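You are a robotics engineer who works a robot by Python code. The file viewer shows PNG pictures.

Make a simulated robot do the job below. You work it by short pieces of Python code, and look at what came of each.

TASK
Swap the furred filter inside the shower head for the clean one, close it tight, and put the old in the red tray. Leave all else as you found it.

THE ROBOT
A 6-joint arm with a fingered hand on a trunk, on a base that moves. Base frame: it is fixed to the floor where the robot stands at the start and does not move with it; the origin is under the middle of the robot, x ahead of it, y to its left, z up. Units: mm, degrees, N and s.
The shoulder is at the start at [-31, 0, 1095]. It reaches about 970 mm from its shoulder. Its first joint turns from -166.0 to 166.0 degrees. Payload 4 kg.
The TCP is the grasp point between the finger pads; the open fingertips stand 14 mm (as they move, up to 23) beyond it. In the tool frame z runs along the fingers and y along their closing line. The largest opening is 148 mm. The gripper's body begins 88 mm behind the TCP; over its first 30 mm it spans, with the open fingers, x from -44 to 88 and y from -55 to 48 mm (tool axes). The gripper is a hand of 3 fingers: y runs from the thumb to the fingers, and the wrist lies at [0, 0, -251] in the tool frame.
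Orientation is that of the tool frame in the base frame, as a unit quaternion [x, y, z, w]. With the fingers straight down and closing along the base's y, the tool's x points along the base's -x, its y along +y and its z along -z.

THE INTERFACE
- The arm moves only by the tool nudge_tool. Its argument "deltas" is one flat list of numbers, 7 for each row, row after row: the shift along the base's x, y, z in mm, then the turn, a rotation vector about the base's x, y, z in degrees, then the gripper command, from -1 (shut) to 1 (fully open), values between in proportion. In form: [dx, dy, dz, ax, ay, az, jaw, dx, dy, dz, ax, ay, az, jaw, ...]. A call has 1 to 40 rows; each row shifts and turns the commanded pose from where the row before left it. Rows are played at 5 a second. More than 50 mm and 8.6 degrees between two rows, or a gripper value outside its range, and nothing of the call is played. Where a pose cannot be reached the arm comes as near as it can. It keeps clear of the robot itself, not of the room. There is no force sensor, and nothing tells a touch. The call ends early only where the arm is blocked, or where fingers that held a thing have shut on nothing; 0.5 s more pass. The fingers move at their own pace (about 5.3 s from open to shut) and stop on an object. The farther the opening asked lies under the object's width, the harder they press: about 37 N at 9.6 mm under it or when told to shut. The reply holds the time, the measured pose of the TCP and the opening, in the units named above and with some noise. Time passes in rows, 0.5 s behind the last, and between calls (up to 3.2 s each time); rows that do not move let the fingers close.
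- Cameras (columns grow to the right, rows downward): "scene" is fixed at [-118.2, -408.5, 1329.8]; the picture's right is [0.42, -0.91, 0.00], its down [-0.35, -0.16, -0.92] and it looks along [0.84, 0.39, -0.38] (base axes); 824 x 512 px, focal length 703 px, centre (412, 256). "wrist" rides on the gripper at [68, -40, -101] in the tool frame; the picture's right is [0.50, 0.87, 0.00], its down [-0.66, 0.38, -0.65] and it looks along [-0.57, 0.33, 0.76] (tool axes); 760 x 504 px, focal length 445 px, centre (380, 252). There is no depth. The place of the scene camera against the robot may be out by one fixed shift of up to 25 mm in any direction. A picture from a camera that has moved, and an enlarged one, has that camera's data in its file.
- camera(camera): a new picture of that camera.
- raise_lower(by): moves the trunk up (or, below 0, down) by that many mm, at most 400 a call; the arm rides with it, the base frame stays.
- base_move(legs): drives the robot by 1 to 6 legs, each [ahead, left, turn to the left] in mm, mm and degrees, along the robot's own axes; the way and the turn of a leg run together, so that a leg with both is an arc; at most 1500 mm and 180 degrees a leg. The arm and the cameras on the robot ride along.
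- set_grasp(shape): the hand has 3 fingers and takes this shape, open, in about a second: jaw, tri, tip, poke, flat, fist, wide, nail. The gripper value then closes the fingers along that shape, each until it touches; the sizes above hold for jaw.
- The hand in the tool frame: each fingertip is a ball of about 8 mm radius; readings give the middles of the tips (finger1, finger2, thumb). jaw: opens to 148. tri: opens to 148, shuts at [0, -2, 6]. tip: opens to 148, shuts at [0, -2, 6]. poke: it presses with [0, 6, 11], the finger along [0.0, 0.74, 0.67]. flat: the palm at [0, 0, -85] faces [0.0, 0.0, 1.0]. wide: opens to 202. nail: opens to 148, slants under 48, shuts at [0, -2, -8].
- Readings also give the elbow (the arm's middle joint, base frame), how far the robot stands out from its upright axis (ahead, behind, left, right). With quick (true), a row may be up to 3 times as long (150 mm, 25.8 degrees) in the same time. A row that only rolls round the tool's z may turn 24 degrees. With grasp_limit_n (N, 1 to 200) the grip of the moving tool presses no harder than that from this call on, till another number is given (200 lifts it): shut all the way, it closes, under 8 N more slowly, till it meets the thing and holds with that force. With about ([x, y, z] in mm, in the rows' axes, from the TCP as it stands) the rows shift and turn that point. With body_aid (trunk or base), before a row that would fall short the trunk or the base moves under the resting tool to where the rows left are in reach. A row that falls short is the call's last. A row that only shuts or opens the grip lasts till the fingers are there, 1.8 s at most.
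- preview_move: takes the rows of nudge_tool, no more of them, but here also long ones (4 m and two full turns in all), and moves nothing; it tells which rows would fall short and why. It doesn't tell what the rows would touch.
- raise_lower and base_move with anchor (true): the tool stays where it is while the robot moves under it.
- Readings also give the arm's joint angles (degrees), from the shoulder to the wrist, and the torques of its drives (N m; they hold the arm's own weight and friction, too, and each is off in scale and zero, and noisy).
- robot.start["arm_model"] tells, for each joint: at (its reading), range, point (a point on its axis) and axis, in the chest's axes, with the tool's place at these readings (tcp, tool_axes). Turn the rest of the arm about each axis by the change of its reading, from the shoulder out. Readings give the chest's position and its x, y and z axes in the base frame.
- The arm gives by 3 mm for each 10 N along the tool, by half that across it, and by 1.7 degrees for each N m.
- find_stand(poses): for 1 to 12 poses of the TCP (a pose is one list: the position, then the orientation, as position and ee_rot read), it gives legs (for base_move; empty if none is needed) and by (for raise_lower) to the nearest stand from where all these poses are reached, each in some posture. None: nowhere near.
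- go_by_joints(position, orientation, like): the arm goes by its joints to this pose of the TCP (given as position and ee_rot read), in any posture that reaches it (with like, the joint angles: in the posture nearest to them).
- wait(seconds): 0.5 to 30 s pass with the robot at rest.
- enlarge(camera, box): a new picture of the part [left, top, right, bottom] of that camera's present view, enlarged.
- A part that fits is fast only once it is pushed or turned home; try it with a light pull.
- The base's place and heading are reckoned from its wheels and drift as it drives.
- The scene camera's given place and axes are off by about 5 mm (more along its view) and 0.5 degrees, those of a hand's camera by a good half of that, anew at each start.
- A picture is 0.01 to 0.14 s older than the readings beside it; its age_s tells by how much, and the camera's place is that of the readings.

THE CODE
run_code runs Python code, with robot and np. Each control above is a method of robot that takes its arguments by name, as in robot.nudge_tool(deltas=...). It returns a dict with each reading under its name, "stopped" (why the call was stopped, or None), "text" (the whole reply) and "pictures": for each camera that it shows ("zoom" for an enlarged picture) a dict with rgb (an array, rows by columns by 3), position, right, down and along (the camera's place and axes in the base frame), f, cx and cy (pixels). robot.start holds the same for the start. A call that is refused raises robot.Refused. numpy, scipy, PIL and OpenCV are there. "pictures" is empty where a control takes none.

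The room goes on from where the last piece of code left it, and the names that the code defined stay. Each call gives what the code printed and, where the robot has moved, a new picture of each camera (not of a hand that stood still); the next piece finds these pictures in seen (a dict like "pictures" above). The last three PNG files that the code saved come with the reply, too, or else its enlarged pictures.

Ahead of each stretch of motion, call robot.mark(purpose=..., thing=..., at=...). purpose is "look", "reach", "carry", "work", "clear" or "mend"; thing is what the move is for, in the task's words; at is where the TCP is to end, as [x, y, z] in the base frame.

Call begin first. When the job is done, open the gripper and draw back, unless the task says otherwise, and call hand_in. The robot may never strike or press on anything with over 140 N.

Request:
begin()

```text
The code runs in /workdir/runs/start0.
time_s: 0.0
position: [327.2, -328.4, 1056.4]
ee_rot: [-0.001, 1.0, 0.0, 0.0]
finger_gap: 148.0
shape: jaw
fingertips: [[71.3, 41.3, 6.1], [-71.2, 41.3, 6.3], [-0.4, -81.7, 5.9]]
joint angles: [45.5, 13.3, 0.0, 97.9, 7.2, 62.6, -138.5]
joint torques: [1.73, -14.3, -0.68, -6.84, -0.06, 0.01, -0.11]
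elbow: [106.5, -86.2, 1431.2]
trunk travel left (down, up): [-247.0, 70.0]
robot x, y, heading: [0.8, -0.2, -0.0]
stands out: [410.0, 294.0, 355.0, 418.0]
chest position: [-61.1, 0.3, 1098.1]
chest axes: [[0.9877, 0.0, -0.1564], [0.0, 1.0, 0.0], [0.1564, 0.0, 0.9877]]
at 0 s; pictures: scene, wrist
```

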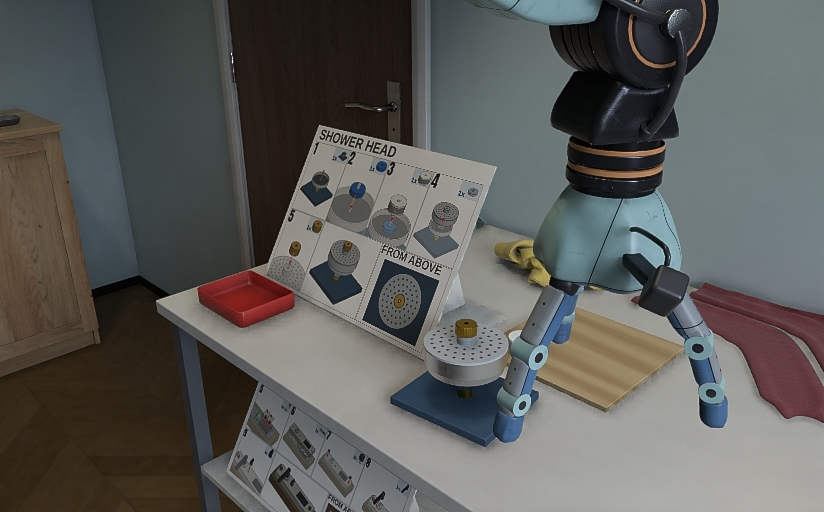

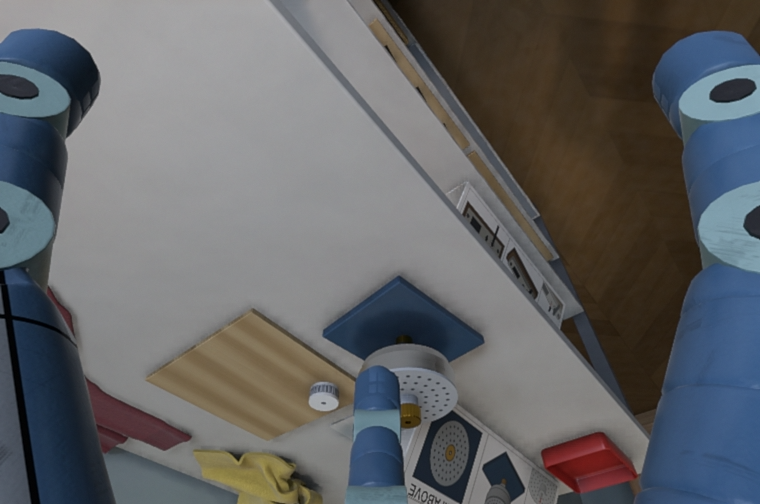

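```python
from PIL import Image
def save(p,name): Image.fromarray(np.asarray(p['rgb']).astype(np.uint8)).save(name)
print({k:v for k,v in robot.start.items() if k not in('pictures',)})
r=robot.enlarge(camera='scene',box=[260,115,510,365]); save(r['pictures']['zoom'],'a.png')
r=robot.enlarge(camera='scene',box=[380,300,560,450]); save(r['pictures']['zoom'],'b.png'); Zs_head=r['pictures']['zoom']
r=robot.enlarge(camera='wrist',box=[280,320,480,460]); save(r['pictures']['zoom'],'c.png'); Zw_head=r['pictures']['zoom']
print({k:v for k,v in Zw_head.items() if k!='rgb'}, Zw_head['rgb'].shape)
```

```text
{'stopped': None, 'text': 'time_s: 0.0\nposition: [327.2, -328.4, 1056.4]\nee_rot: [-0.001, 1.0, 0.0, 0.0]\nfinger_gap: 148.0\nshape: jaw\nfingertips: [[71.3, 41.3, 6.1], [-71.2, 41.3, 6.3], [-0.4, -81.7, 5.9]]\njoint angles: [45.5, 13.3, 0.0, 97.9, 7.2, 62.6, -138.5]\njoint torques: [1.73, -14.3, -0.68, -6.84, -0.06, 0.01, -0.11]\nelbow: [106.5, -86.2, 1431.2]\ntrunk travel left (down, up): [-247.0, 70.0]\nrobot x, y, heading: [0.8, -0.2, -0.0]\nstands out: [410.0, 294.0, 355.0, 418.0]\nchest position: [-61.1, 0.3, 1098.1]\nchest axes: [[0.9877, 0.0, -0.1564], [0.0, 1.0, 0.0], [0.1564, 0.0, 0.9877]]', 'time_s': 0.0, 'position': [327.2, -328.4, 1056.4], 'ee_rot': [-0.001, 1.0, 0.0, 0.0], 'finger_gap': 148.0, 'shape': 'jaw', 'fingertips': [[71.3, 41.3, 6.1], [-71.2, 41.3, 6.3], [-0.4, -81.7, 5.9]], 'joint angles': [45.5, 13.3, 0.0, 97.9, 7.2, 62.6, -138.5], 'joint torques': [1.73, -14.3, -0.68, -6.84, -0.06, 0.01, -0.11], 'elbow': [106.5, -86.2, 1431.2], 'trunk travel left (down, up)': [-247.0, 70.0], 'robot x, y, heading': [0.8, -0.2, -0.0], 'stands out': [410.0, 294.0, 355.0, 418.0], 'chest position': [-61.1, 0.3, 1098.1], 'chest axes': [[0.9877, 0.0, -0.1564], [0.0, 1.0, 0.0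], [0.1564, 0.0, 0.9877]], 'arm_model': {'at': [45.52, 13.3, 0.0, 97.94, 7.22, 62.61, -138.5], 'range': [[-164.0, 164.0], [-84.0, 118.0], [0.0, 0.0], [2.0, 147.0], [-164.0, 164.0], [-115.0, 115.0], [-172.0, 172.0]], 'point': [[30.0, 0.0, -167.5], [30.0, 0.0, 0.0], [48.1, -18.4, 109.3], [116.3, -87.8, 355.6], [198.2, -171.2, 351.0], [351.6, -327.5, 265.9], [362.6, -327.5, 196.7]], 'axis': [[0.0, 0.0, -1.0], [0.7134, 0.7007, 0.0], [0.0, 0.0, 0.0], [0.7134, 0.7007, 0.0], [0.6531, -0.665, -0.3623], [0.7397, 0.6627, 0.1171], [0.1565, -0.0001, -0.9877]], 'slides': [False, False, False, False, False, False, False], 'tcp': [390.9, -327.5, 18.3], 'tool_axes': [[-0.9877, -0.0001, -0.1565], [0.0, 1.0, -0.0001], [0.1565, -0.0001, -0.9877]]}}
{'position': array([ 258.5, -368.3, 1157.8]), 'right': array([-0.5   ,  0.866 ,  0.0009]), 'down': array([0.6548, 0.3774, 0.6548]), 'along': array([ 0.5667,  0.3281, -0.7558]), 'f': 1602.7, 'cx': 380.0, 'cy': -244.8, 'age_s': 0.044} (504, 760, 3)
at 0 s; pictures: a.png, b.png, c.png
```

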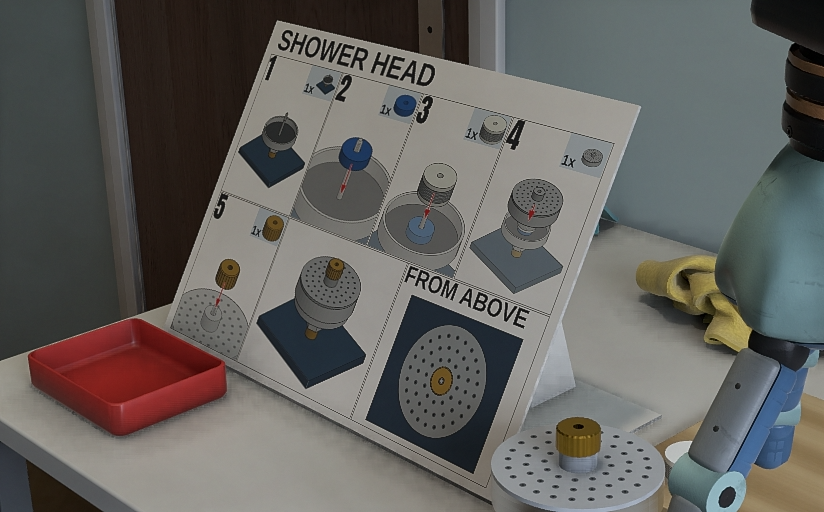

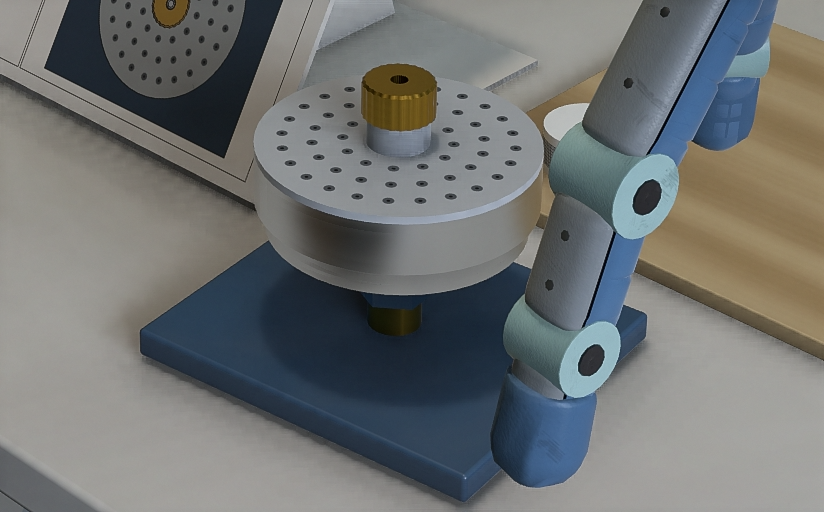

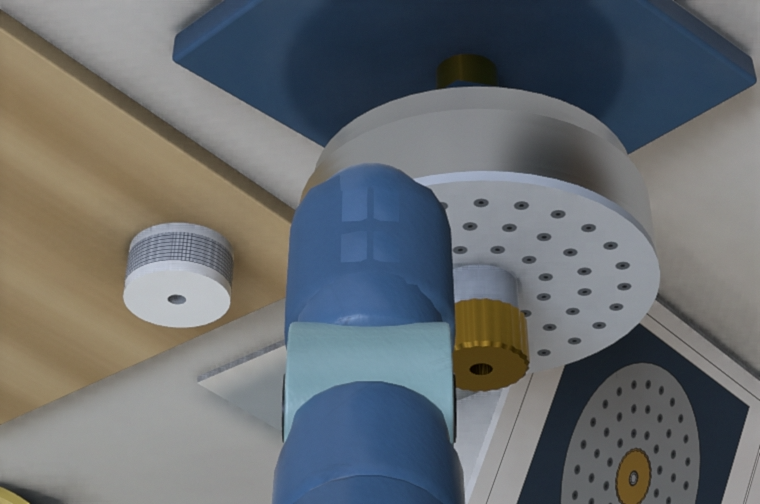

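```python
r=robot.enlarge(camera='scene',box=[295,135,425,250]); save(r['pictures']['zoom'],'a.png')
r=robot.enlarge(camera='scene',box=[365,160,495,270]); save(r['pictures']['zoom'],'b.png')
r=robot.enlarge(camera='scene',box=[255,205,385,315]); save(r['pictures']['zoom'],'c.png')
```

```text
at 0 s; pictures: a.png, b.png, c.png
```

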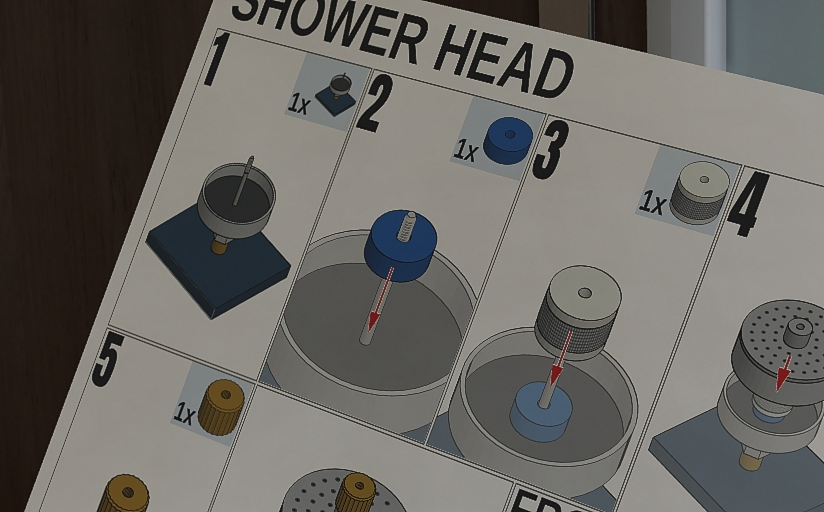

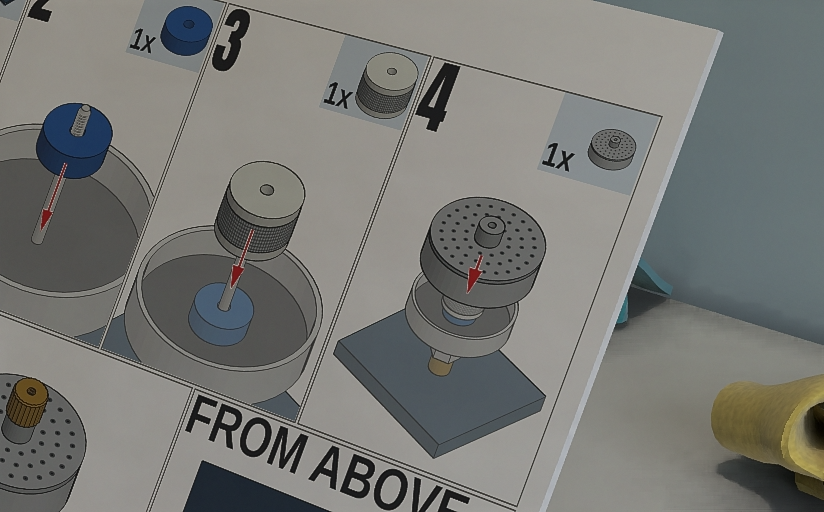

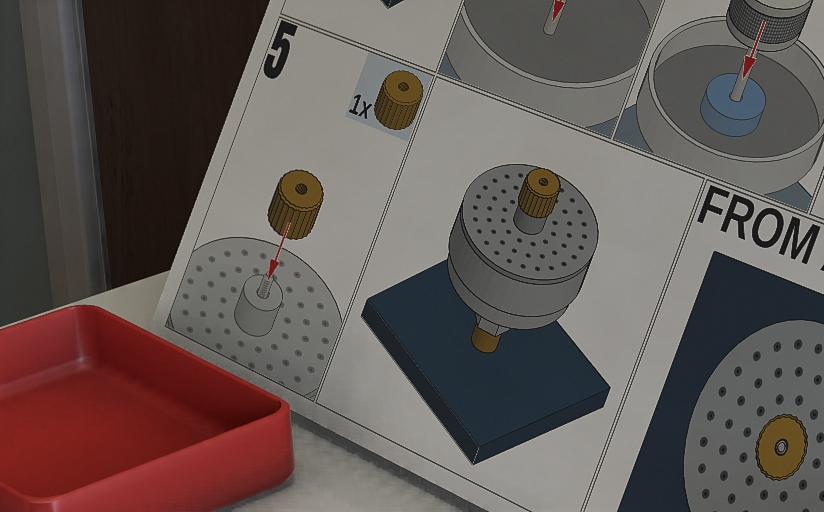

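```python
import cv2
from scipy.spatial.transform import Rotation as Rot
from scipy.optimize import least_squares
np.set_printoptions(precision=2,suppress=True)
def ray(p,u,v):
    d=np.array(p['along'])+np.array(p['right'])*(u-p['cx'])/p['f']+np.array(p['down'])*(v-p['cy'])/p['f']
    return np.array(p['position'],float), d/np.linalg.norm(d)
def proj(p,X):
    d=np.array(X,float)-np.array(p['position']); z=d@np.array(p['along'])
    return np.stack([p['cx']+p['f']*(d@np.array(p['right']))/z, p['cy']+p['f']*(d@np.array(p['down']))/z],-1)
def tri(*rs):
    A=np.zeros((3,3));b=np.zeros(3)
    for o,d in rs:
        M=np.eye(3)-np.outer(d,d);A+=M;b+=M@o
    X=np.linalg.solve(A,b)
    return X,[round(float(np.linalg.norm(np.cross(X-o,d))),2) for o,d in rs]
def onz(p,u,v,z):
    o,d=ray(p,u,v); return o+d*(z-o[2])/d[2]
S0=robot.start['pictures']['scene'];W0=robot.start['pictures']['wrist']
print({k:v for k,v in S0.items() if k!='rgb'})
print('nut top',tri(ray(Zs_head,399,79),ray(Zw_head,481,369)))
print('base corner L',tri(ray(Zs_head,141,331),ray(Zw_head,755,81)))
print('base corner R',tri(ray(Zs_head,646,315),ray(Zw_head,174,60)))
print('base corner near',tri(ray(Zs_head,463,477),ray(W0,399,279)))
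print('board corner',tri(ray(S0,606,409),ray(W0,253,310)))
print('board corner2',tri(ray(S0,686,347),ray(W0,147,379)))
R0=Rot.from_quat(robot.start['ee_rot']).as_matrix();P0=np.array(robot.start['position'])
for t in robot.start['fingertips']:
    X=P0+R0@np.array(t);print(X,proj(S0,X),proj(W0,X))
r=robot.enlarge(camera='scene',box=[470,270,760,450]); Zs_hand=r['pictures']['zoom']
im=np.ascontiguousarray(Zs_hand['rgb']).copy()
for t in robot.start['fingertips']:
    X=P0+R0@np.array(t);uv=proj(Zs_hand,X);rr=8*Zs_hand['f']/((X-Zs_hand['position'])@Zs_hand['along'])
    cv2.circle(im,(int(uv[0]),int(uv[1])),int(rr),(255,0,0),1)
Image.fromarray(im).save('a.png')
```

```text
{'position': array([-118.2, -408.5, 1329.8]), 'right': array([ 0.42, -0.91,  0.  ]), 'down': array([-0.35, -0.16, -0.92]), 'along': array([ 0.84,  0.39, -0.38]), 'f': 703.4, 'cx': 412.0, 'cy': 256.0, 'age_s': 0.017}
nut top (array([ 563.88, -163.21,  954.69]), [6.03, 6.03])
base corner L (array([542.82, -72.81, 844.31]), [8.28, 8.28])
base corner R (array([ 618.12, -236.2 ,  849.96]), [8.47, 8.47])
base corner near (array([ 513.2 , -203.91,  839.49]), [7.41, 7.41])
board corner (array([ 655.06, -311.47,  820.4 ]), [8.55, 8.55])
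board corner2 (array([1157.93, -388.25,  657.82]), [6.02, 6.02])
[ 255.82 -287.24 1050.3 ] [481.35 420.66] [679.14  77.99]
[ 398.32 -286.96 1050.1 ] [538.18 328.11] [381.04 374.94]
[ 327.76 -410.1  1050.5 ] [686.9  408.13] [83.88 82.16]
at 0 s; pictures: a.png
```

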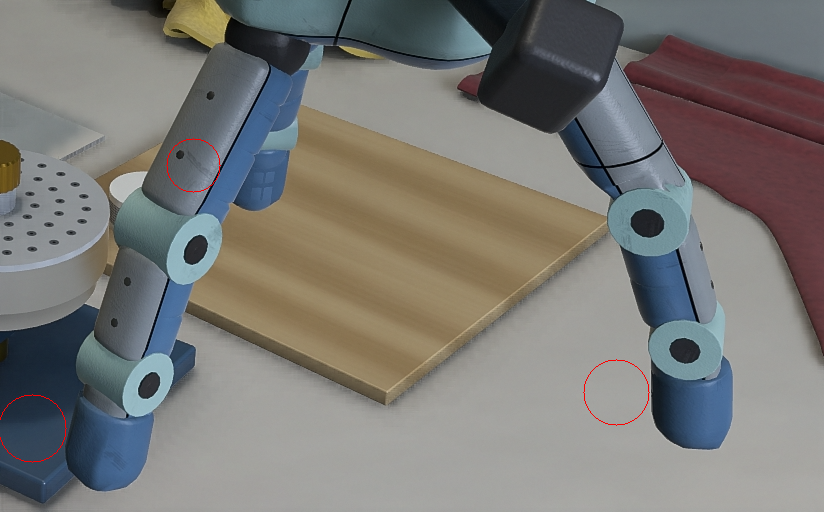

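```python
print({k:(np.round(v,4).tolist()) for k,v in Zs_hand.items() if k!='rgb'})
r=robot.camera(camera='scene'); S1=r['pictures']['scene']; print({k:(np.round(v,4).tolist()) for k,v in S1.items() if k!='rgb'})
r=robot.camera(camera='wrist'); W1=r['pictures']['wrist']; print({k:(np.round(v,4).tolist()) for k,v in W1.items() if k!='rgb'})
print(r['text'])
r=robot.enlarge(camera='wrist',box=[130,260,500,500]); Zw_b=r['pictures']['zoom'];save(Zw_b,'a.png')
r=robot.enlarge(camera='wrist',box=[480,380,668,504]); Zw_t=r['pictures']['zoom'];save(Zw_t,'b.png')
r=robot.enlarge(camera='scene',box=[145,240,325,352]); Zs_t=r['pictures']['zoom'];save(Zs_t,'c.png')
```

```text
{'position': [-118.2, -408.5, 1329.8], 'right': [0.4178, -0.9085, 0.0], 'down': [-0.3465, -0.1593, -0.9244], 'along': [0.8399, 0.3863, -0.3814], 'f': 1998.5, 'cx': -164.8, 'cy': -39.5, 'age_s': 0.017}
{'position': [-118.2, -408.5, 1329.8], 'right': [0.4178, -0.9085, 0.0], 'down': [-0.3465, -0.1593, -0.9244], 'along': [0.8399, 0.3863, -0.3814], 'f': 703.4, 'cx': 412.0, 'cy': 256.0, 'age_s': 0.017}
{'position': [258.5, -368.3, 1157.8], 'right': [-0.5, 0.866, 0.0009], 'down': [0.6548, 0.3774, 0.6548], 'along': [0.5667, 0.3281, -0.7558], 'f': 445.2, 'cx': 380.0, 'cy': 252.0, 'age_s': 0.044}
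taken
at 0 s; pictures: a.png, b.png, c.png
```

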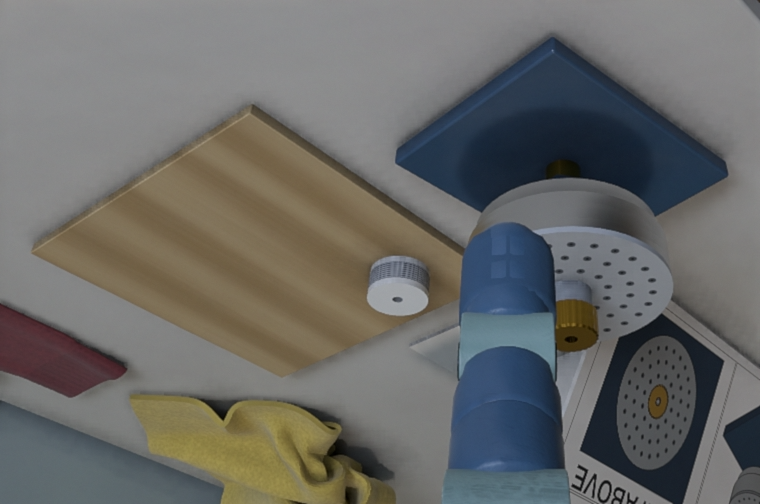

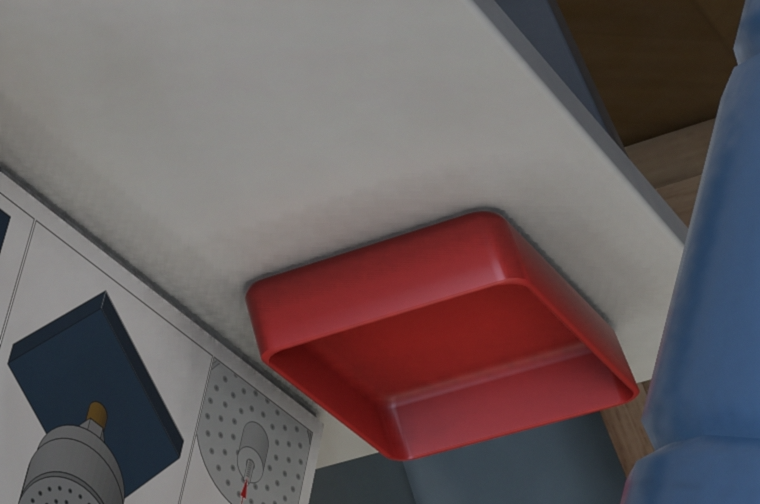

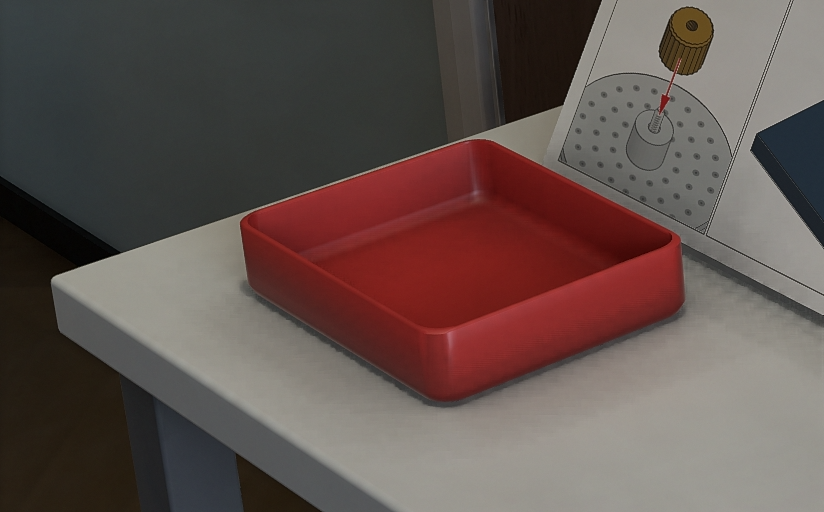

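```python
pairs={'nut':((Zs_head,399,79),(Zw_head,481,369)),
'bL':((Zs_head,141,331),(Zw_head,755,81)),
'bR':((Zs_head,646,315),(Zw_head,174,60)),
'bN':((Zs_head,463,477),(Zw_b,553,53)),
'brd1':((Zs_hand,387,393),(Zw_b,252,112)),
'brd2':((Zs_hand,612,216),(Zw_b,33,252)),
'trN':((Zs_t,436,333),(Zw_t,516,280)),
'trL':((Zs_t,241,220),(Zw_t,637,392)),
'trR':((Zs_t,680,238),(Zw_t,264,358)),
'trF':((Zs_t,478,141),(Zw_t,398,459)),
'cardc':((Zs_t,707,236),(Zw_t,213,356)),
}
tips=[(P0+R0@np.array(t),uv) for t,uv in zip(robot.start['fingertips'],[(107,455),(260,184),(690,417)])]
def adj(p,x):
    q=dict(p);Rr=Rot.from_rotvec(np.radians(x[3:6])).as_matrix()
    q['position']=np.array(p['position'])+x[:3]
    for k in('right','down','along'): q[k]=Rr@np.array(p[k])
    return q
def res(x):
    o=[]
    for k,(a,b) in pairs.items():
        pa=adj(a[0],x);X,_=tri(ray(pa,*a[1:]),ray(*b))
        o+=list((proj(pa,X)-a[1:])/pa['f']*700/1.0)+list((proj(b[0],X)-b[1:])/b[0]['f']*445/1.0)
    for X,uv in tips: o+=list((proj(adj(Zs_hand,x),X)-uv)/Zs_hand['f']*700/1.5)
    o+=list(x[:3]/15)+list(x[3:]/0.4)
    return np.array(o)
s=least_squares(res,np.zeros(6));xs=s.x;print(xs,s.cost)
for k,(a,b) in pairs.items(): print(k,*tri(ray(adj(a[0],xs),*a[1:]),ray(*b)))
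```

```text
[-7.36 15.69  2.68  0.68 -0.3  -0.24] 6.616859906495514
nut [ 623.61 -123.39  922.67] [0.48, 0.48]
bL [574.68 -38.78 819.98] [0.11, 0.11]
bR [ 667.43 -211.73  816.51] [0.57, 0.57]
bN [ 543.1  -179.48  815.91] [0.11, 0.11]
brd1 [ 666.01 -300.44  816.75] [0.87, 0.87]
brd2 [ 799.15 -378.42  856.36] [0.44, 0.44]
trN [666.23 268.98 840.14] [0.77, 0.77]
trL [711.65 392.16 840.58] [0.17, 0.17]
trR [762.89 233.03 841.22] [0.3, 0.3]
trF [811.08 358.81 839.78] [0.41, 0.41]
cardc [801.67 247.98 822.81] [0.26, 0.26]
at 0 s; pictures: none, as the robot has not moved
```

```python
Sa=adj(S1,xs)
zt=808
bl=onz(Sa,264,276,zt);br=onz(Sa,420,361,zt);print(bl,br)
e=(br-bl)/np.linalg.norm(br-bl)
# top left corner: on plane through bl perpendicular to e
o,d=ray(Sa,319,125);tl=o+d*((bl-o)@e)/(d@e);print('tl',tl)
tr=onz(Sa,497,167,tl[2]);print('tr',tr, 'br',tr-(tl-bl))
print('filter',onz(Zw_head,177,299,zt+6+20))
for uv in [(252,112),(33,252),(283,377)]: print('board',onz(Zw_b,*uv,zt+6))
for uv in [(157,301),(470,512)]: print('table edge',onz(Sa,*uv,zt))
print('cardfoot',onz(Zw_b,410,348,zt+2),onz(adj(Zs_head,xs),538,62,zt+2))
print('cloth',onz(Zw_b,127,371,zt+2),onz(Zw_b,130,396,zt+2))
print(robot.preview_move(deltas=[280,190,0,0,0,-120,1, 0,0,-130,0,0,-140,1, 0,0,0,0,0,160,1, 0,0,0,0,0,160,1])['text'])
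print(robot.find_stand(poses=[[620,-125,915,0,1,0,0],[738,313,840,0,1,0,0],[780,-180,825,0,1,0,0],[738,313,950,0,1,0,0]])['text'])
```

```text
[861.11 366.3  808.  ] [692.68 -28.54 808.  ]
tl [ 994.05  309.6  1071.96]
tr [ 828.02  -91.78 1071.96] br [695.07 -35.07 808.  ]
filter [ 775.5  -158.11  834.  ]
board [ 669.   -300.79  814.  ]
board [ 874.43 -379.45  814.  ]
board [ 956.09 -174.29  814.  ]
table edge [696.24 473.23 808.  ]
table edge [ 430.15 -201.95  808.  ]
cardfoot [ 872.14 -104.65  810.  ] [ 871.36 -104.52  810.  ]
cloth [1016.06 -282.06  810.  ] [1057.41 -268.89  810.  ]
every row is in reach
fingertips at the last pose, as now bent (base frame): [[537.0, -179.0, 920.0], [608.0, -56.0, 920.0], [679.0, -179.0, 920.0]]
legs: [[225.0, 75.0, 0.0]]
by: 0.0
at 0 s; pictures: scene, wrist
```

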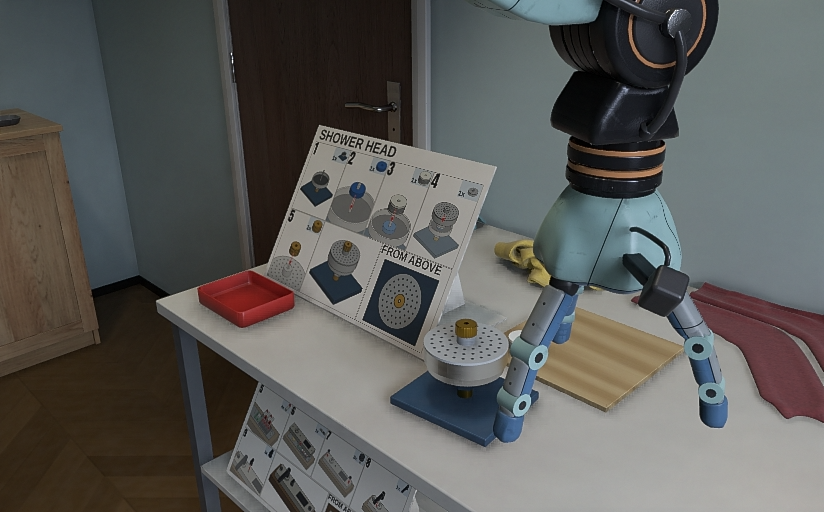

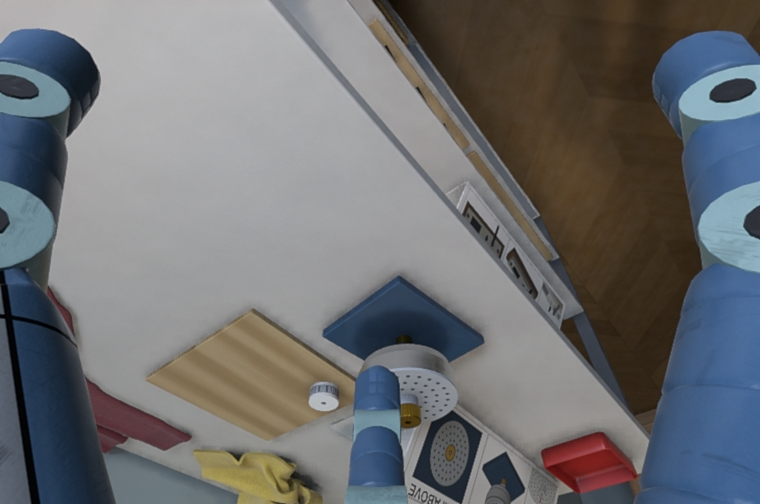

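```python
for tgt in ([775,-158,825],[725,305,835],[700,-158,825],[670,-158,825],[775,-158,960],[650,-158,960]):
    d=np.array(tgt)-P0
    print(tgt,robot.preview_move(deltas=list(d)+[0,0,-60,1])['text'])
    print('   ',robot.find_stand(poses=[tgt+[0,1,0,0]])['text'])
r=robot.enlarge(camera='wrist',box=[260,0,700,440]);save(r['pictures']['zoom'],'a.png');Zw_e=r['pictures']['zoom']
r=robot.enlarge(camera='scene',box=[130,290,480,512]);save(r['pictures']['zoom'],'b.png');Zs_e=r['pictures']['zoom']
```

```text
[775, -158, 825] would fall short: row 1 (row 1: the arm is stretched; short by 134.0 mm and 15.0 degrees; no clear posture reaches the last pose from here; it does with the base 200.0 mm ahead and 0.0 to the left; with body_aid the robot looks for a place from which the rows are in reach)
fingertips at the last pose, as now bent (base frame): [[776.0, -75.0, 819.0], [847.0, -198.0, 819.0], [705.0, -198.0, 819.0]]
    legs: [[225.0, 0.0, 0.0]]
by: 0.0
[725, 305, 835] would fall short: row 1 (row 1: the arm is stretched; short by 124.0 mm and 10.0 degrees; no clear posture reaches the last pose from here; it does with the base 200.0 mm ahead and 0.0 to the left; with body_aid the robot looks for a place from which the rows are in reach)
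fingertips at the last pose, as now bent (base frame): [[726.0, 388.0, 829.0], [797.0, 265.0, 829.0], [655.0, 265.0, 829.0]]
    legs: [[225.0, 75.0, 0.0]]
by: 0.0
[700, -158, 825] would fall short: row 1 (row 1: the arm is stretched; short by 35.0 mm and 4.0 degrees; no clear posture reaches the last pose from here; it does with the base 100.0 mm ahead and 0.0 to the left; it does with the tool turned by [15.0, -26.0, 0.0] degrees about the base axes; with body_aid the robot looks for a place from which the rows are in reach)
fingertips at the last pose, as now bent (base frame): [[701.0, -75.0, 819.0], [772.0, -198.0, 819.0], [630.0, -198.0, 819.0]]
    legs: [[225.0, 0.0, 0.0]]
by: 0.0
[670, -158, 825] every row is in reach
fingertips at the last pose, as now bent (base frame): [[671.0, -75.0, 819.0], [742.0, -198.0, 819.0], [600.0, -198.0, 819.0]]
    legs: [[150.0, 0.0, 0.0]]
by: 0.0
[775, -158, 960] would fall short: row 1 (row 1: the arm is stretched; short by 140.0 mm and 17.0 degrees; no clear posture reaches the last pose from here; it does with the base 200.0 mm ahead and 0.0 to the left; with body_aid the robot looks for a place from which the rows are in reach)
fingertips at the last pose, as now bent (base frame): [[776.0, -75.0, 954.0], [847.0, -198.0, 954.0], [705.0, -198.0, 954.0]]
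    legs: [[225.0, 0.0, 0.0]]
by: 0.0
[650, -158, 960] every row is in reach
fingertips at the last pose, as now bent (base frame): [[651.0, -75.0, 954.0], [722.0, -198.0, 954.0], [580.0, -198.0, 954.0]]
    legs: [[150.0, 0.0, 0.0]]
by: 0.0
at 0 s; pictures: scene, wrist, a.png, b.png
```

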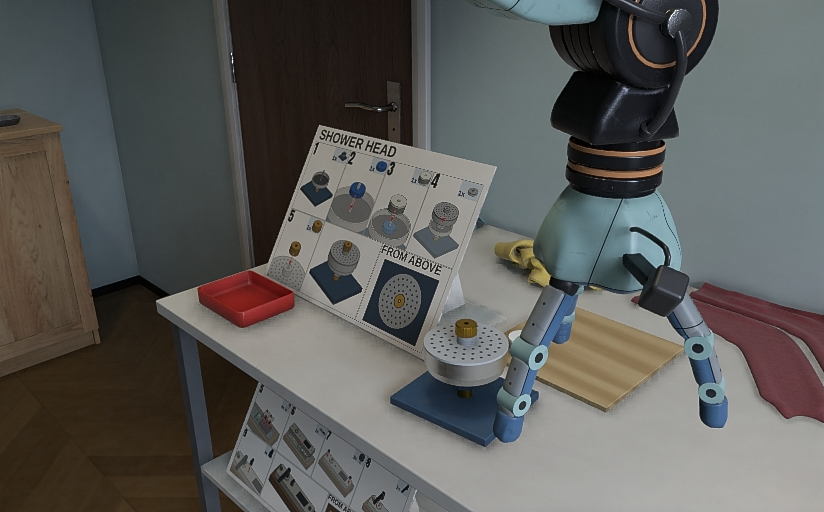

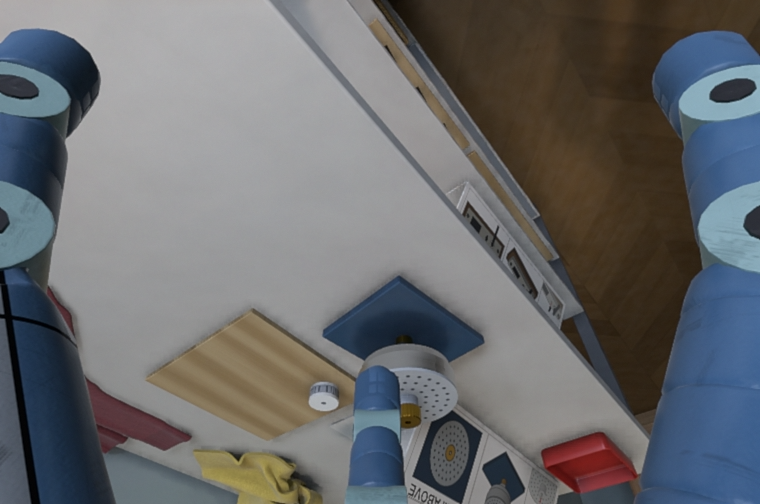

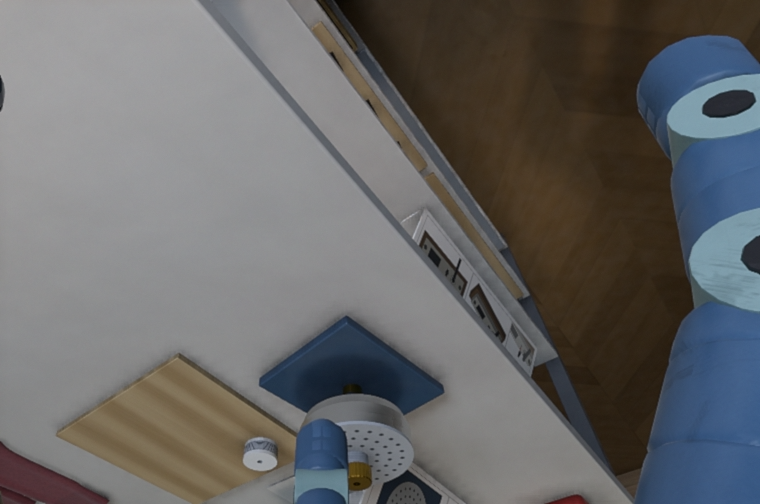

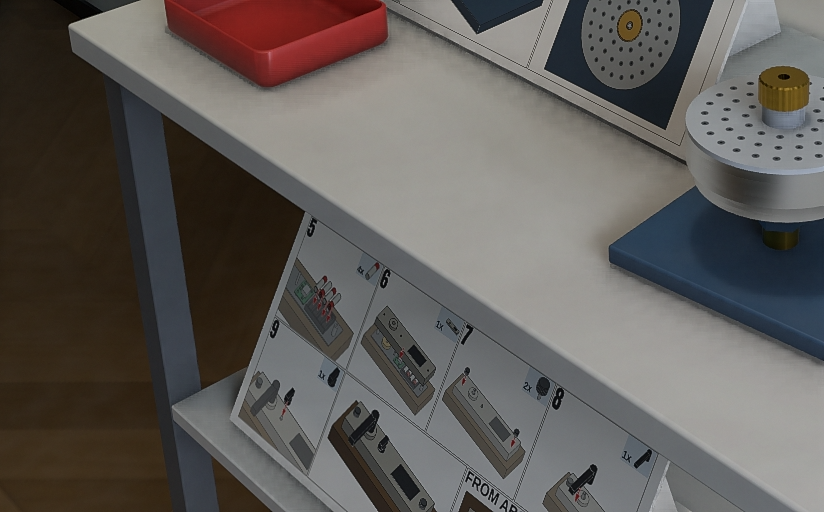

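```python
RD=Rot.from_quat([0,1,0,0])
def Ryaw(y): return Rot.from_euler('z',y,degrees=True)*RD
st={'p':P0.copy(),'yaw':0.0,'jaw':1.0}
LOG=[]
def g2j(g): return float(np.clip(g/74.0-1,-1,1))
def yaw_of(r):
    M=(Rot.from_quat(r['ee_rot'])*RD.inv()); e=M.as_euler('zyx',degrees=True); return e
def show(r):
    LOG.append(r)
    zax=Rot.from_quat(r['ee_rot']).as_matrix()[:,2]
    print('t',r['time_s'],'pos',r['position'],'cmd',st['p'],'yaw',round(yaw_of(r)[0],1),round(st['yaw'],1),'tilt',np.degrees(zax[:2]),'gap',r['finger_gap'],'stopped',r['stopped'])
    print('   J',r['joint angles'],'T',r['joint torques'],'tips',r['fingertips'])
def prof(n):
    if n<=3: return np.ones(n)/n
    k=min(3,n//2); w=np.ones(n)
    for i in range(k): w[i]=w[-1-i]=(i+1)/(k+1)
    return w/w.sum()
def rows_to(p=None,yaw=None,gap=None,v=35,w=8.3,n=None,s=None):
    s=st if s is None else s
    p=s['p'].copy() if p is None else np.array(p,float); yaw=s['yaw'] if yaw is None else yaw
    jaw=s['jaw'] if gap is None else g2j(gap)
    d=p-s['p'];dy=yaw-s['yaw']
    if n is None:
        n=1
        while prof(n).max()*np.linalg.norm(d)>v or prof(n).max()*abs(dy)>w: n+=1
    rows=[[*(d*f),0,0,dy*f,jaw] for f in prof(n)]
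    s['p']=p;s['yaw']=yaw;s['jaw']=jaw
    return rows
def play(rows,quiet=False,**kw):
    r=None
    for i in range(0,len(rows),40):
        r=robot.nudge_tool(deltas=[float(x) for row in rows[i:i+40] for x in row],**kw)
        if r['stopped']: print('STOPPED',r['text']);break
    if not quiet: show(r)
    else: LOG.append(r)
    return r
robot.mark(purpose='reach',thing='brass nut of the shower head',at=[420,-40,1045])
r=play(rows_to([420,-40,1045],-253))
print(r['text'],r['pictures'].keys())
```

```text
t 7.2 pos [420.0, -39.8, 1044.1] cmd [ 420.  -40. 1045.] yaw 106.7 -253 tilt [ 0. -0.] gap 148.0 stopped None
   J [5.4, 6.9, 0.0, 105.8, 1.0, 58.3, 157.3] T [0.55, -13.05, -0.42, -6.28, 0.04, -0.08, -0.16] tips [[71.3, 41.3, 6.1], [-71.2, 41.3, 6.3], [-0.4, -81.7, 5.9]]
time_s: 7.2
position: [420.0, -39.8, 1044.1]
ee_rot: [0.802, -0.597, 0.0, 0.0]
finger_gap: 148.0
shape: jaw
fingertips: [[71.3, 41.3, 6.1], [-71.2, 41.3, 6.3], [-0.4, -81.7, 5.9]]
joint angles: [5.4, 6.9, 0.0, 105.8, 1.0, 58.3, 157.3]
joint torques: [0.55, -13.05, -0.42, -6.28, 0.04, -0.08, -0.16]
elbow: [106.6, -6.8, 1444.3]
joints allow a turn about the tool's z of: [10.0, -330.0]
trunk travel left (down, up): [-247.0, 70.0]
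robot x, y, heading: [0.8, -0.2, -0.0]
stands out: [509.0, 294.0, 355.0, 260.0]
chest position: [-61.2, 0.4, 1098.1]
chest axes: [[0.9877, 0.0, -0.1563], [0.0, 1.0, -0.0001], [0.1563, 0.0001, 0.9877]] dict_keys([])
at 7 s; pictures: scene, wrist
```

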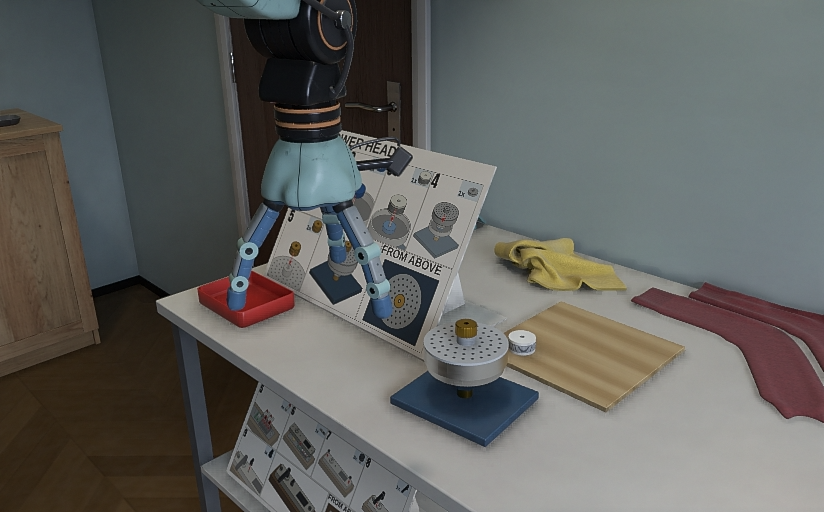

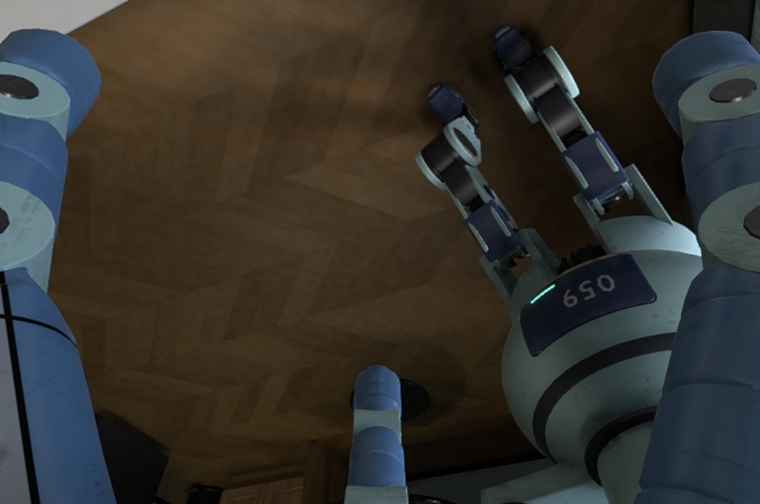

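```python
W2=seen['wrist'];S2=seen['scene']
for uv in [(440,90),(508,32),(445,100),(512,45)]: print(onz(W2,*uv,0),onz(W2,*uv,30))
for z in (150,250,350): print('knee',z,onz(W2,435,160,z),onz(W2,530,75,z))
for z in (600,700,800): print('body',z,onz(W2,590,295,z))
print('edge',onz(W2,130,0,808),onz(W2,68,33,808),onz(W1,292,0,808),onz(W1,270,0,808))
r=robot.enlarge(camera='scene',box=[200,190,420,330]); Zs_hand2=r['pictures']['zoom']
im=np.ascontiguousarray(Zs_hand2['rgb']).copy()
r2=LOG[-1];R2=Rot.from_quat(r2['ee_rot']).as_matrix();P2=np.array(r2['position'])
for t in r2['fingertips']:
    X=P2+R2@np.array(t);pa=adj(Zs_hand2,xs);uv=proj(pa,X);rr=8*pa['f']/((X-pa['position'])@pa['along'])
    cv2.circle(im,(int(uv[0]),int(uv[1])),int(rr),(255,255,0),1);print(X,uv)
Image.fromarray(im).save('a.png')
r=robot.enlarge(camera='scene',box=[415,305,552,390]); Zs_h2=r['pictures']['zoom'];save(Zs_h2,'b.png')
```

```text
[52.49 90.84 -0.  ] [63.58 85.98 30.  ]
[  51.09 -113.58    0.  ] [  62.22 -113.09   30.  ]
[22.66 97.68  0.  ] [34.53 92.64 30.  ]
[  19.39 -104.64    0.  ] [  31.35 -104.38   30.  ]
knee 150 [-22.74 185.32 150.  ] [ -1.56 -98.35 150.  ]
knee 250 [ 27.35 157.2  250.  ] [ 46.4  -97.99 250.  ]
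knee 350 [ 77.44 129.08 350.  ] [ 94.36 -97.63 350.  ]
body 600 [-194.88   26.74  600.  ]
body 700 [-71.99   4.49 700.  ]
body 800 [ 50.89 -17.77 800.  ]
edge [542.47  74.32 808.  ] [562.56 125.78 808.  ] [ 350.06 -385.9   808.  ] [ 357.73 -399.19  808.  ]
[ 400.89 -119.95 1038.  ] [676.07 448.35]
[ 360.01   16.56 1037.8 ] [143.28 420.43]
[ 498.15  -15.98 1038.2 ] [514.13 255.58]
at 7 s; pictures: a.png, b.png
```

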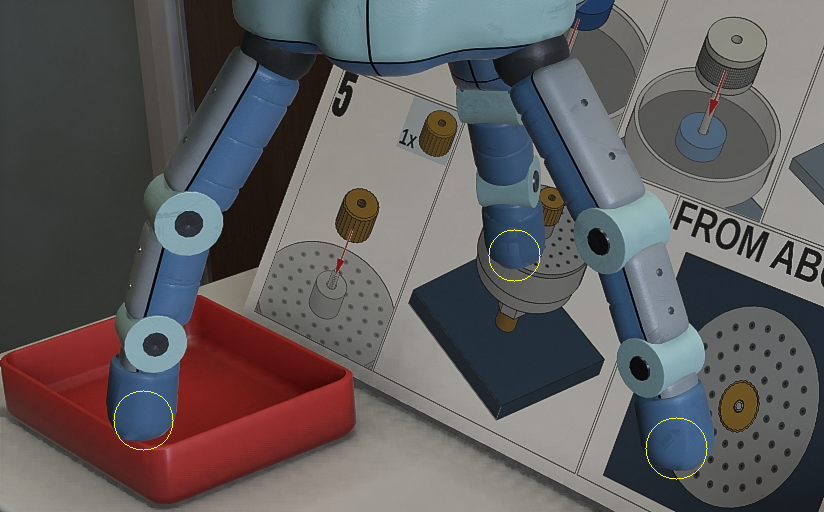

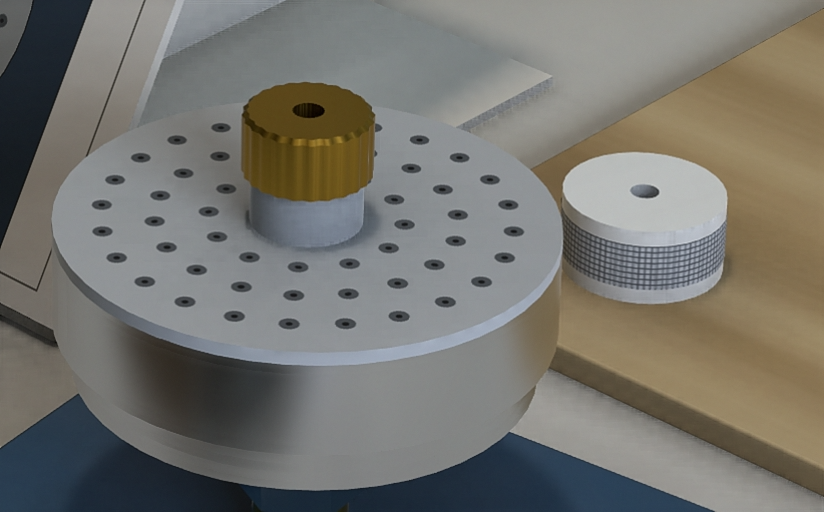

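```python
robot.mark(purpose='reach',thing='brass nut of the shower head',at=[620,-15,1045])
r=robot.base_move(legs=[[200,25,0]]);print(r['text']);LOG.append(r)
```

```text
time_s: 9.2
position: [620.7, -9.5, 1044.9]
ee_rot: [0.806, -0.593, 0.0, -0.001]
finger_gap: 148.0
shape: jaw
fingertips: [[71.3, 41.3, 6.1], [-71.2, 41.3, 6.3], [-0.4, -81.7, 5.9]]
joint angles: [5.4, 7.0, 0.0, 105.7, 1.0, 58.4, 157.3]
joint torques: [0.46, -12.44, -0.46, -6.48, -0.03, 0.03, -0.04]
elbow: [307.2, 21.1, 1441.8]
trunk travel left (down, up): [-247.0, 70.0]
robot x, y, heading: [200.5, 23.0, 0.3]
stands out: [510.0, 294.0, 355.0, 260.0]
chest position: [137.5, 26.1, 1099.7]
chest axes: [[0.9876, 0.0064, -0.1568], [-0.0065, 1.0, 0.0], [0.1568, 0.0011, 0.9876]]
at 9 s; pictures: scene, wrist
```

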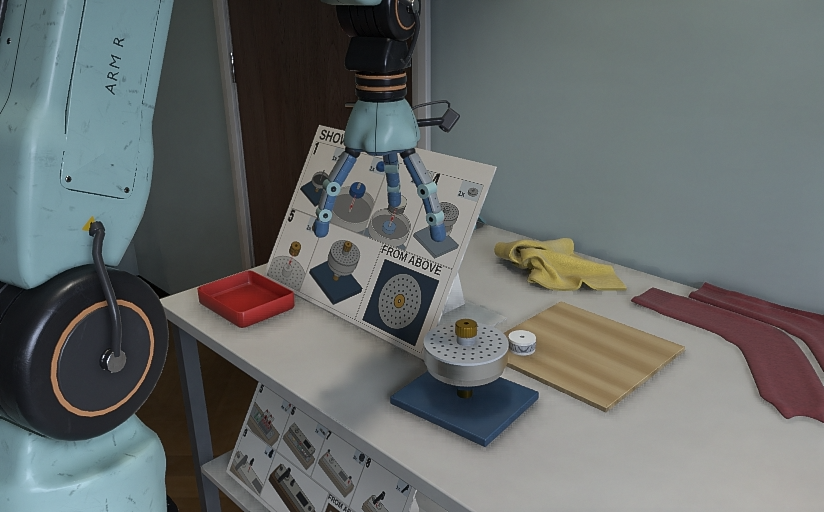

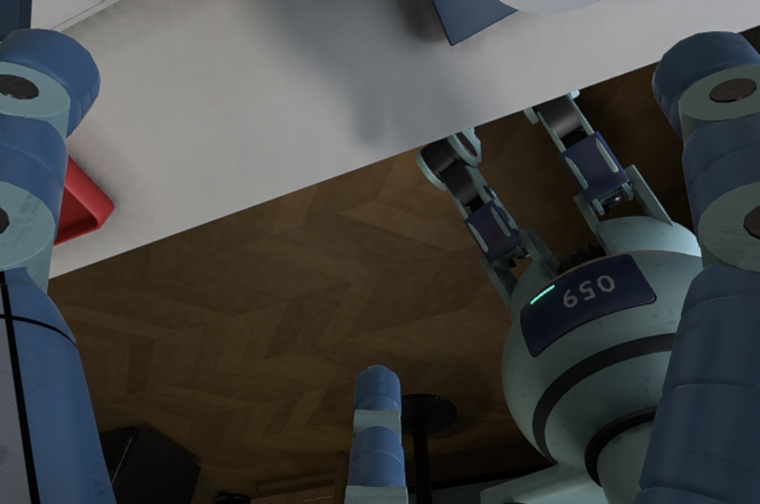

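```python
W3=seen['wrist'];S3=seen['scene']
r3=LOG[-1]
print(tri(ray(adj(Zs_head,xs),141,331),ray(Zw_head,755,81),ray(W3,451,44)))
print(tri(ray(adj(Zs_t,xs),436,333),ray(Zw_t,516,280),ray(W3,112,209)))
print(yaw_of(r3))
r=robot.enlarge(camera='scene',box=[300,150,460,250]); Zs_hand3=r['pictures']['zoom']
im=np.ascontiguousarray(Zs_hand3['rgb']).copy()
R3=Rot.from_quat(r3['ee_rot']).as_matrix();P3=np.array(r3['position'])
for t in r3['fingertips']:
    X=P3+R3@np.array(t);pa=adj(Zs_hand3,xs);uv=proj(pa,X);rr=8*pa['f']/((X-pa['position'])@pa['along'])
    cv2.circle(im,(int(uv[0]),int(uv[1])),int(rr),(255,255,0),1);print(X,uv)
Image.fromarray(im).save('a.png')
```

```text
(array([576.13, -37.78, 818.74]), [0.27, 0.38, 0.14])
(array([667.59, 265.24, 836.67]), [4.83, 5.72, 10.41])
[107.31  -0.07   0.09]
[ 602.5   -89.85 1038.65] [696.26 452.89]
[ 560.09   46.19 1038.62] [100.31 431.83]
[ 698.59   15.21 1039.13] [472.05 281.78]
at 9 s; pictures: a.png
```

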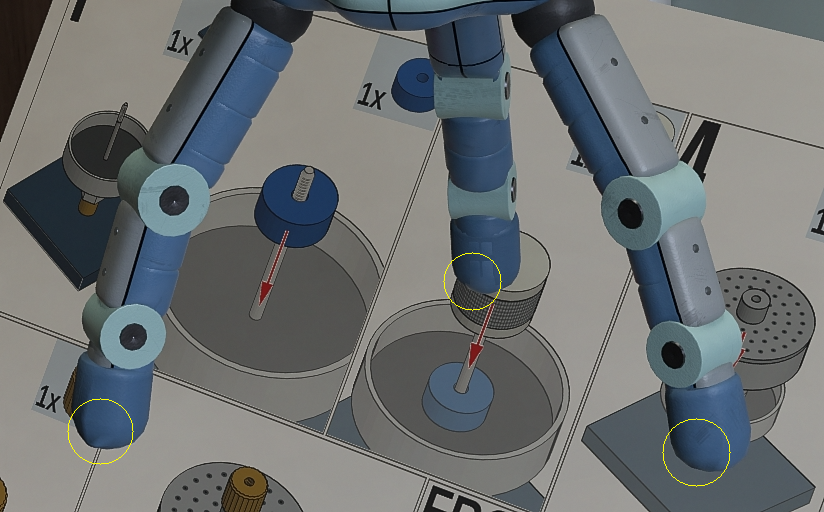

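```python
st['p']=P3.copy();st['yaw']=yaw_of(r3)[0]-360
robot.mark(purpose='reach',thing='brass nut of the shower head',at=[620,-127,918])
r=play(rows_to([620,-127,975],-270,gap=70,v=25))
def zoom(cam,X,half,name=None):
    p=robot.camera(camera=cam)['pictures'][cam]
    q=adj(p,xs) if cam=='scene' else p
    u,v=proj(q,X);H,Wd=p['rgb'].shape[:2];hw=half*Wd/H
    u=np.clip(u,hw,Wd-hw);v=np.clip(v,half,H-half)
    z=robot.enlarge(camera=cam,box=[int(round(u-hw)),int(round(v-half)),int(round(u+hw)),int(round(v+half))])['pictures']['zoom']
    if name: save(z,name)
    return z
r4=r
Zw4=zoom('wrist',[620,-127,915],70,'a.png')
```

```text
t 11.5 pos [618.5, -127.3, 974.8] cmd [ 620. -127.  975.] yaw 90.2 -270 tilt [0.16 0.  ] gap 68.8 stopped None
   J [20.2, 15.7, 0.0, 106.3, 4.3, 49.5, 157.3] T [0.67, -15.24, -0.52, -5.8, -0.12, -0.11, -0.08] tips [[36.0, 21.2, 6.0], [-36.1, 21.2, 5.9], [0.1, -42.5, 6.2]]
at 11 s; pictures: scene, wrist, a.png
```

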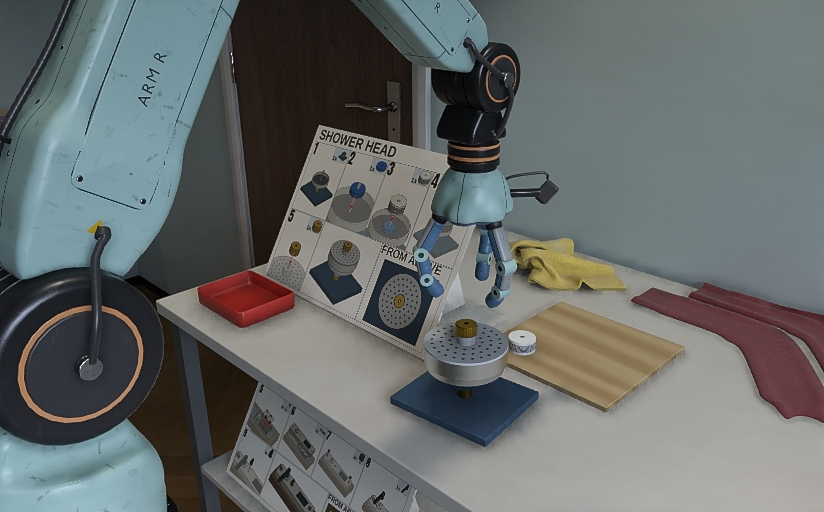

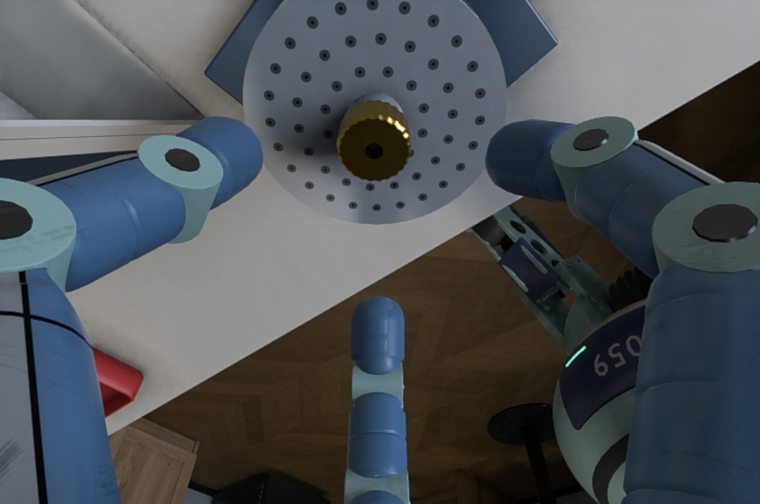

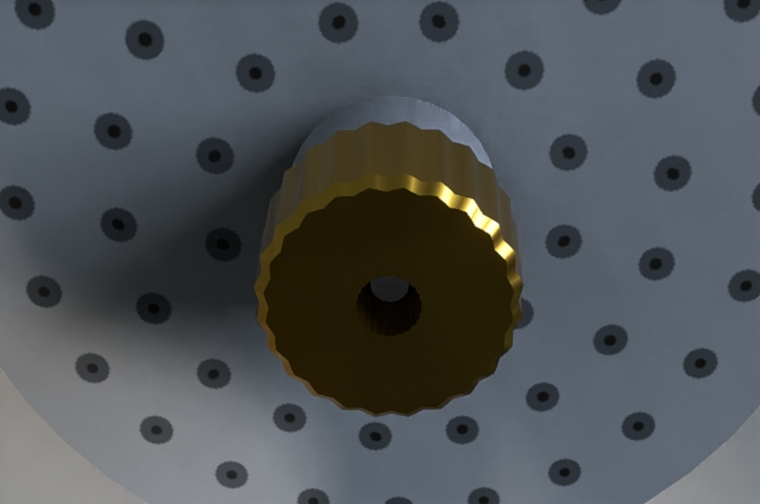

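```python
W4=seen['wrist']
print(tri(ray(adj(Zs_h2,xs),308.5,110),ray(Zw4,389,305)))
print(tri(ray(Zw_head,481,369),ray(Zw4,389,305)))
print('bL',tri(ray(W3,451,44),ray(Zw_head,755,81)))
print('bN',tri(ray(W4,557,42),ray(Zw_b,553,53)),tri(ray(W4,557,42),ray(adj(Zs_head,xs),463,477)))
r=robot.enlarge(camera='scene',box=[385,245,555,351]); Zs4=r['pictures']['zoom']
im=np.ascontiguousarray(Zs4['rgb']).copy()
R4=Rot.from_quat(r4['ee_rot']).as_matrix();P4=np.array(r4['position'])
for t in r4['fingertips']:
    X=P4+R4@np.array(t);pa=adj(Zs4,xs);uv=proj(pa,X);rr=8*pa['f']/((X-pa['position'])@pa['along'])
    cv2.circle(im,(int(uv[0]),int(uv[1])),int(rr),(255,255,0),1);print(X,uv)
a=proj(pa,P4+[0,0,50]);b=proj(pa,P4-[0,0,80]);cv2.line(im,tuple(a.astype(int)),tuple(b.astype(int)),(255,0,0),1)
Image.fromarray(im).save('a.png')
im=np.ascontiguousarray(W4['rgb']).copy();im=cv2.resize(im,None,fx=2,fy=2,interpolation=cv2.INTER_CUBIC)
for t in r4['fingertips']:
    X=P4+R4@np.array(t);pa=W4;uv=proj(pa,X)*2;rr=16*pa['f']/((X-pa['position'])@pa['along'])
    cv2.circle(im,(int(uv[0]),int(uv[1])),int(rr),(255,255,0),1);print(X,uv/2)
Image.fromarray(im).save('b.png')
print(R4.T@(W4['position']-P4),R2.T@(W2['position']-P2),R3.T@(W3['position']-P3),R0.T@(W1['position']-P0))
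```

```text
(array([ 618.33, -125.99,  924.74]), [0.56, 0.56])
(array([ 618.7 , -127.  ,  926.28]), [0.31, 0.31])
bL (array([576.1 , -37.62, 818.68]), [0.25, 0.25])
bN (array([ 539.15, -182.76,  820.66]), [0.53, 0.53]) (array([ 538.56, -182.05,  819.51]), [1.16, 1.16])
[ 597.42 -163.36  968.74] [512.74 282.99]
[597.21 -91.26 968.84] [241.46 233.76]
[ 661.02 -127.28  968.72] [459.63 163.85]
[ 597.42 -163.36  968.74] [508.22 158.52]
[597.21 -91.26 968.84] [374.85 313.87]
[ 661.02 -127.28  968.72] [234.23 155.24]
[  70.01  -37.99 -100.29] [  68.81  -38.06 -102.  ] [  69.73  -38.41 -100.82] [  68.78  -39.76 -101.4 ]
at 11 s; pictures: a.png, b.png
```

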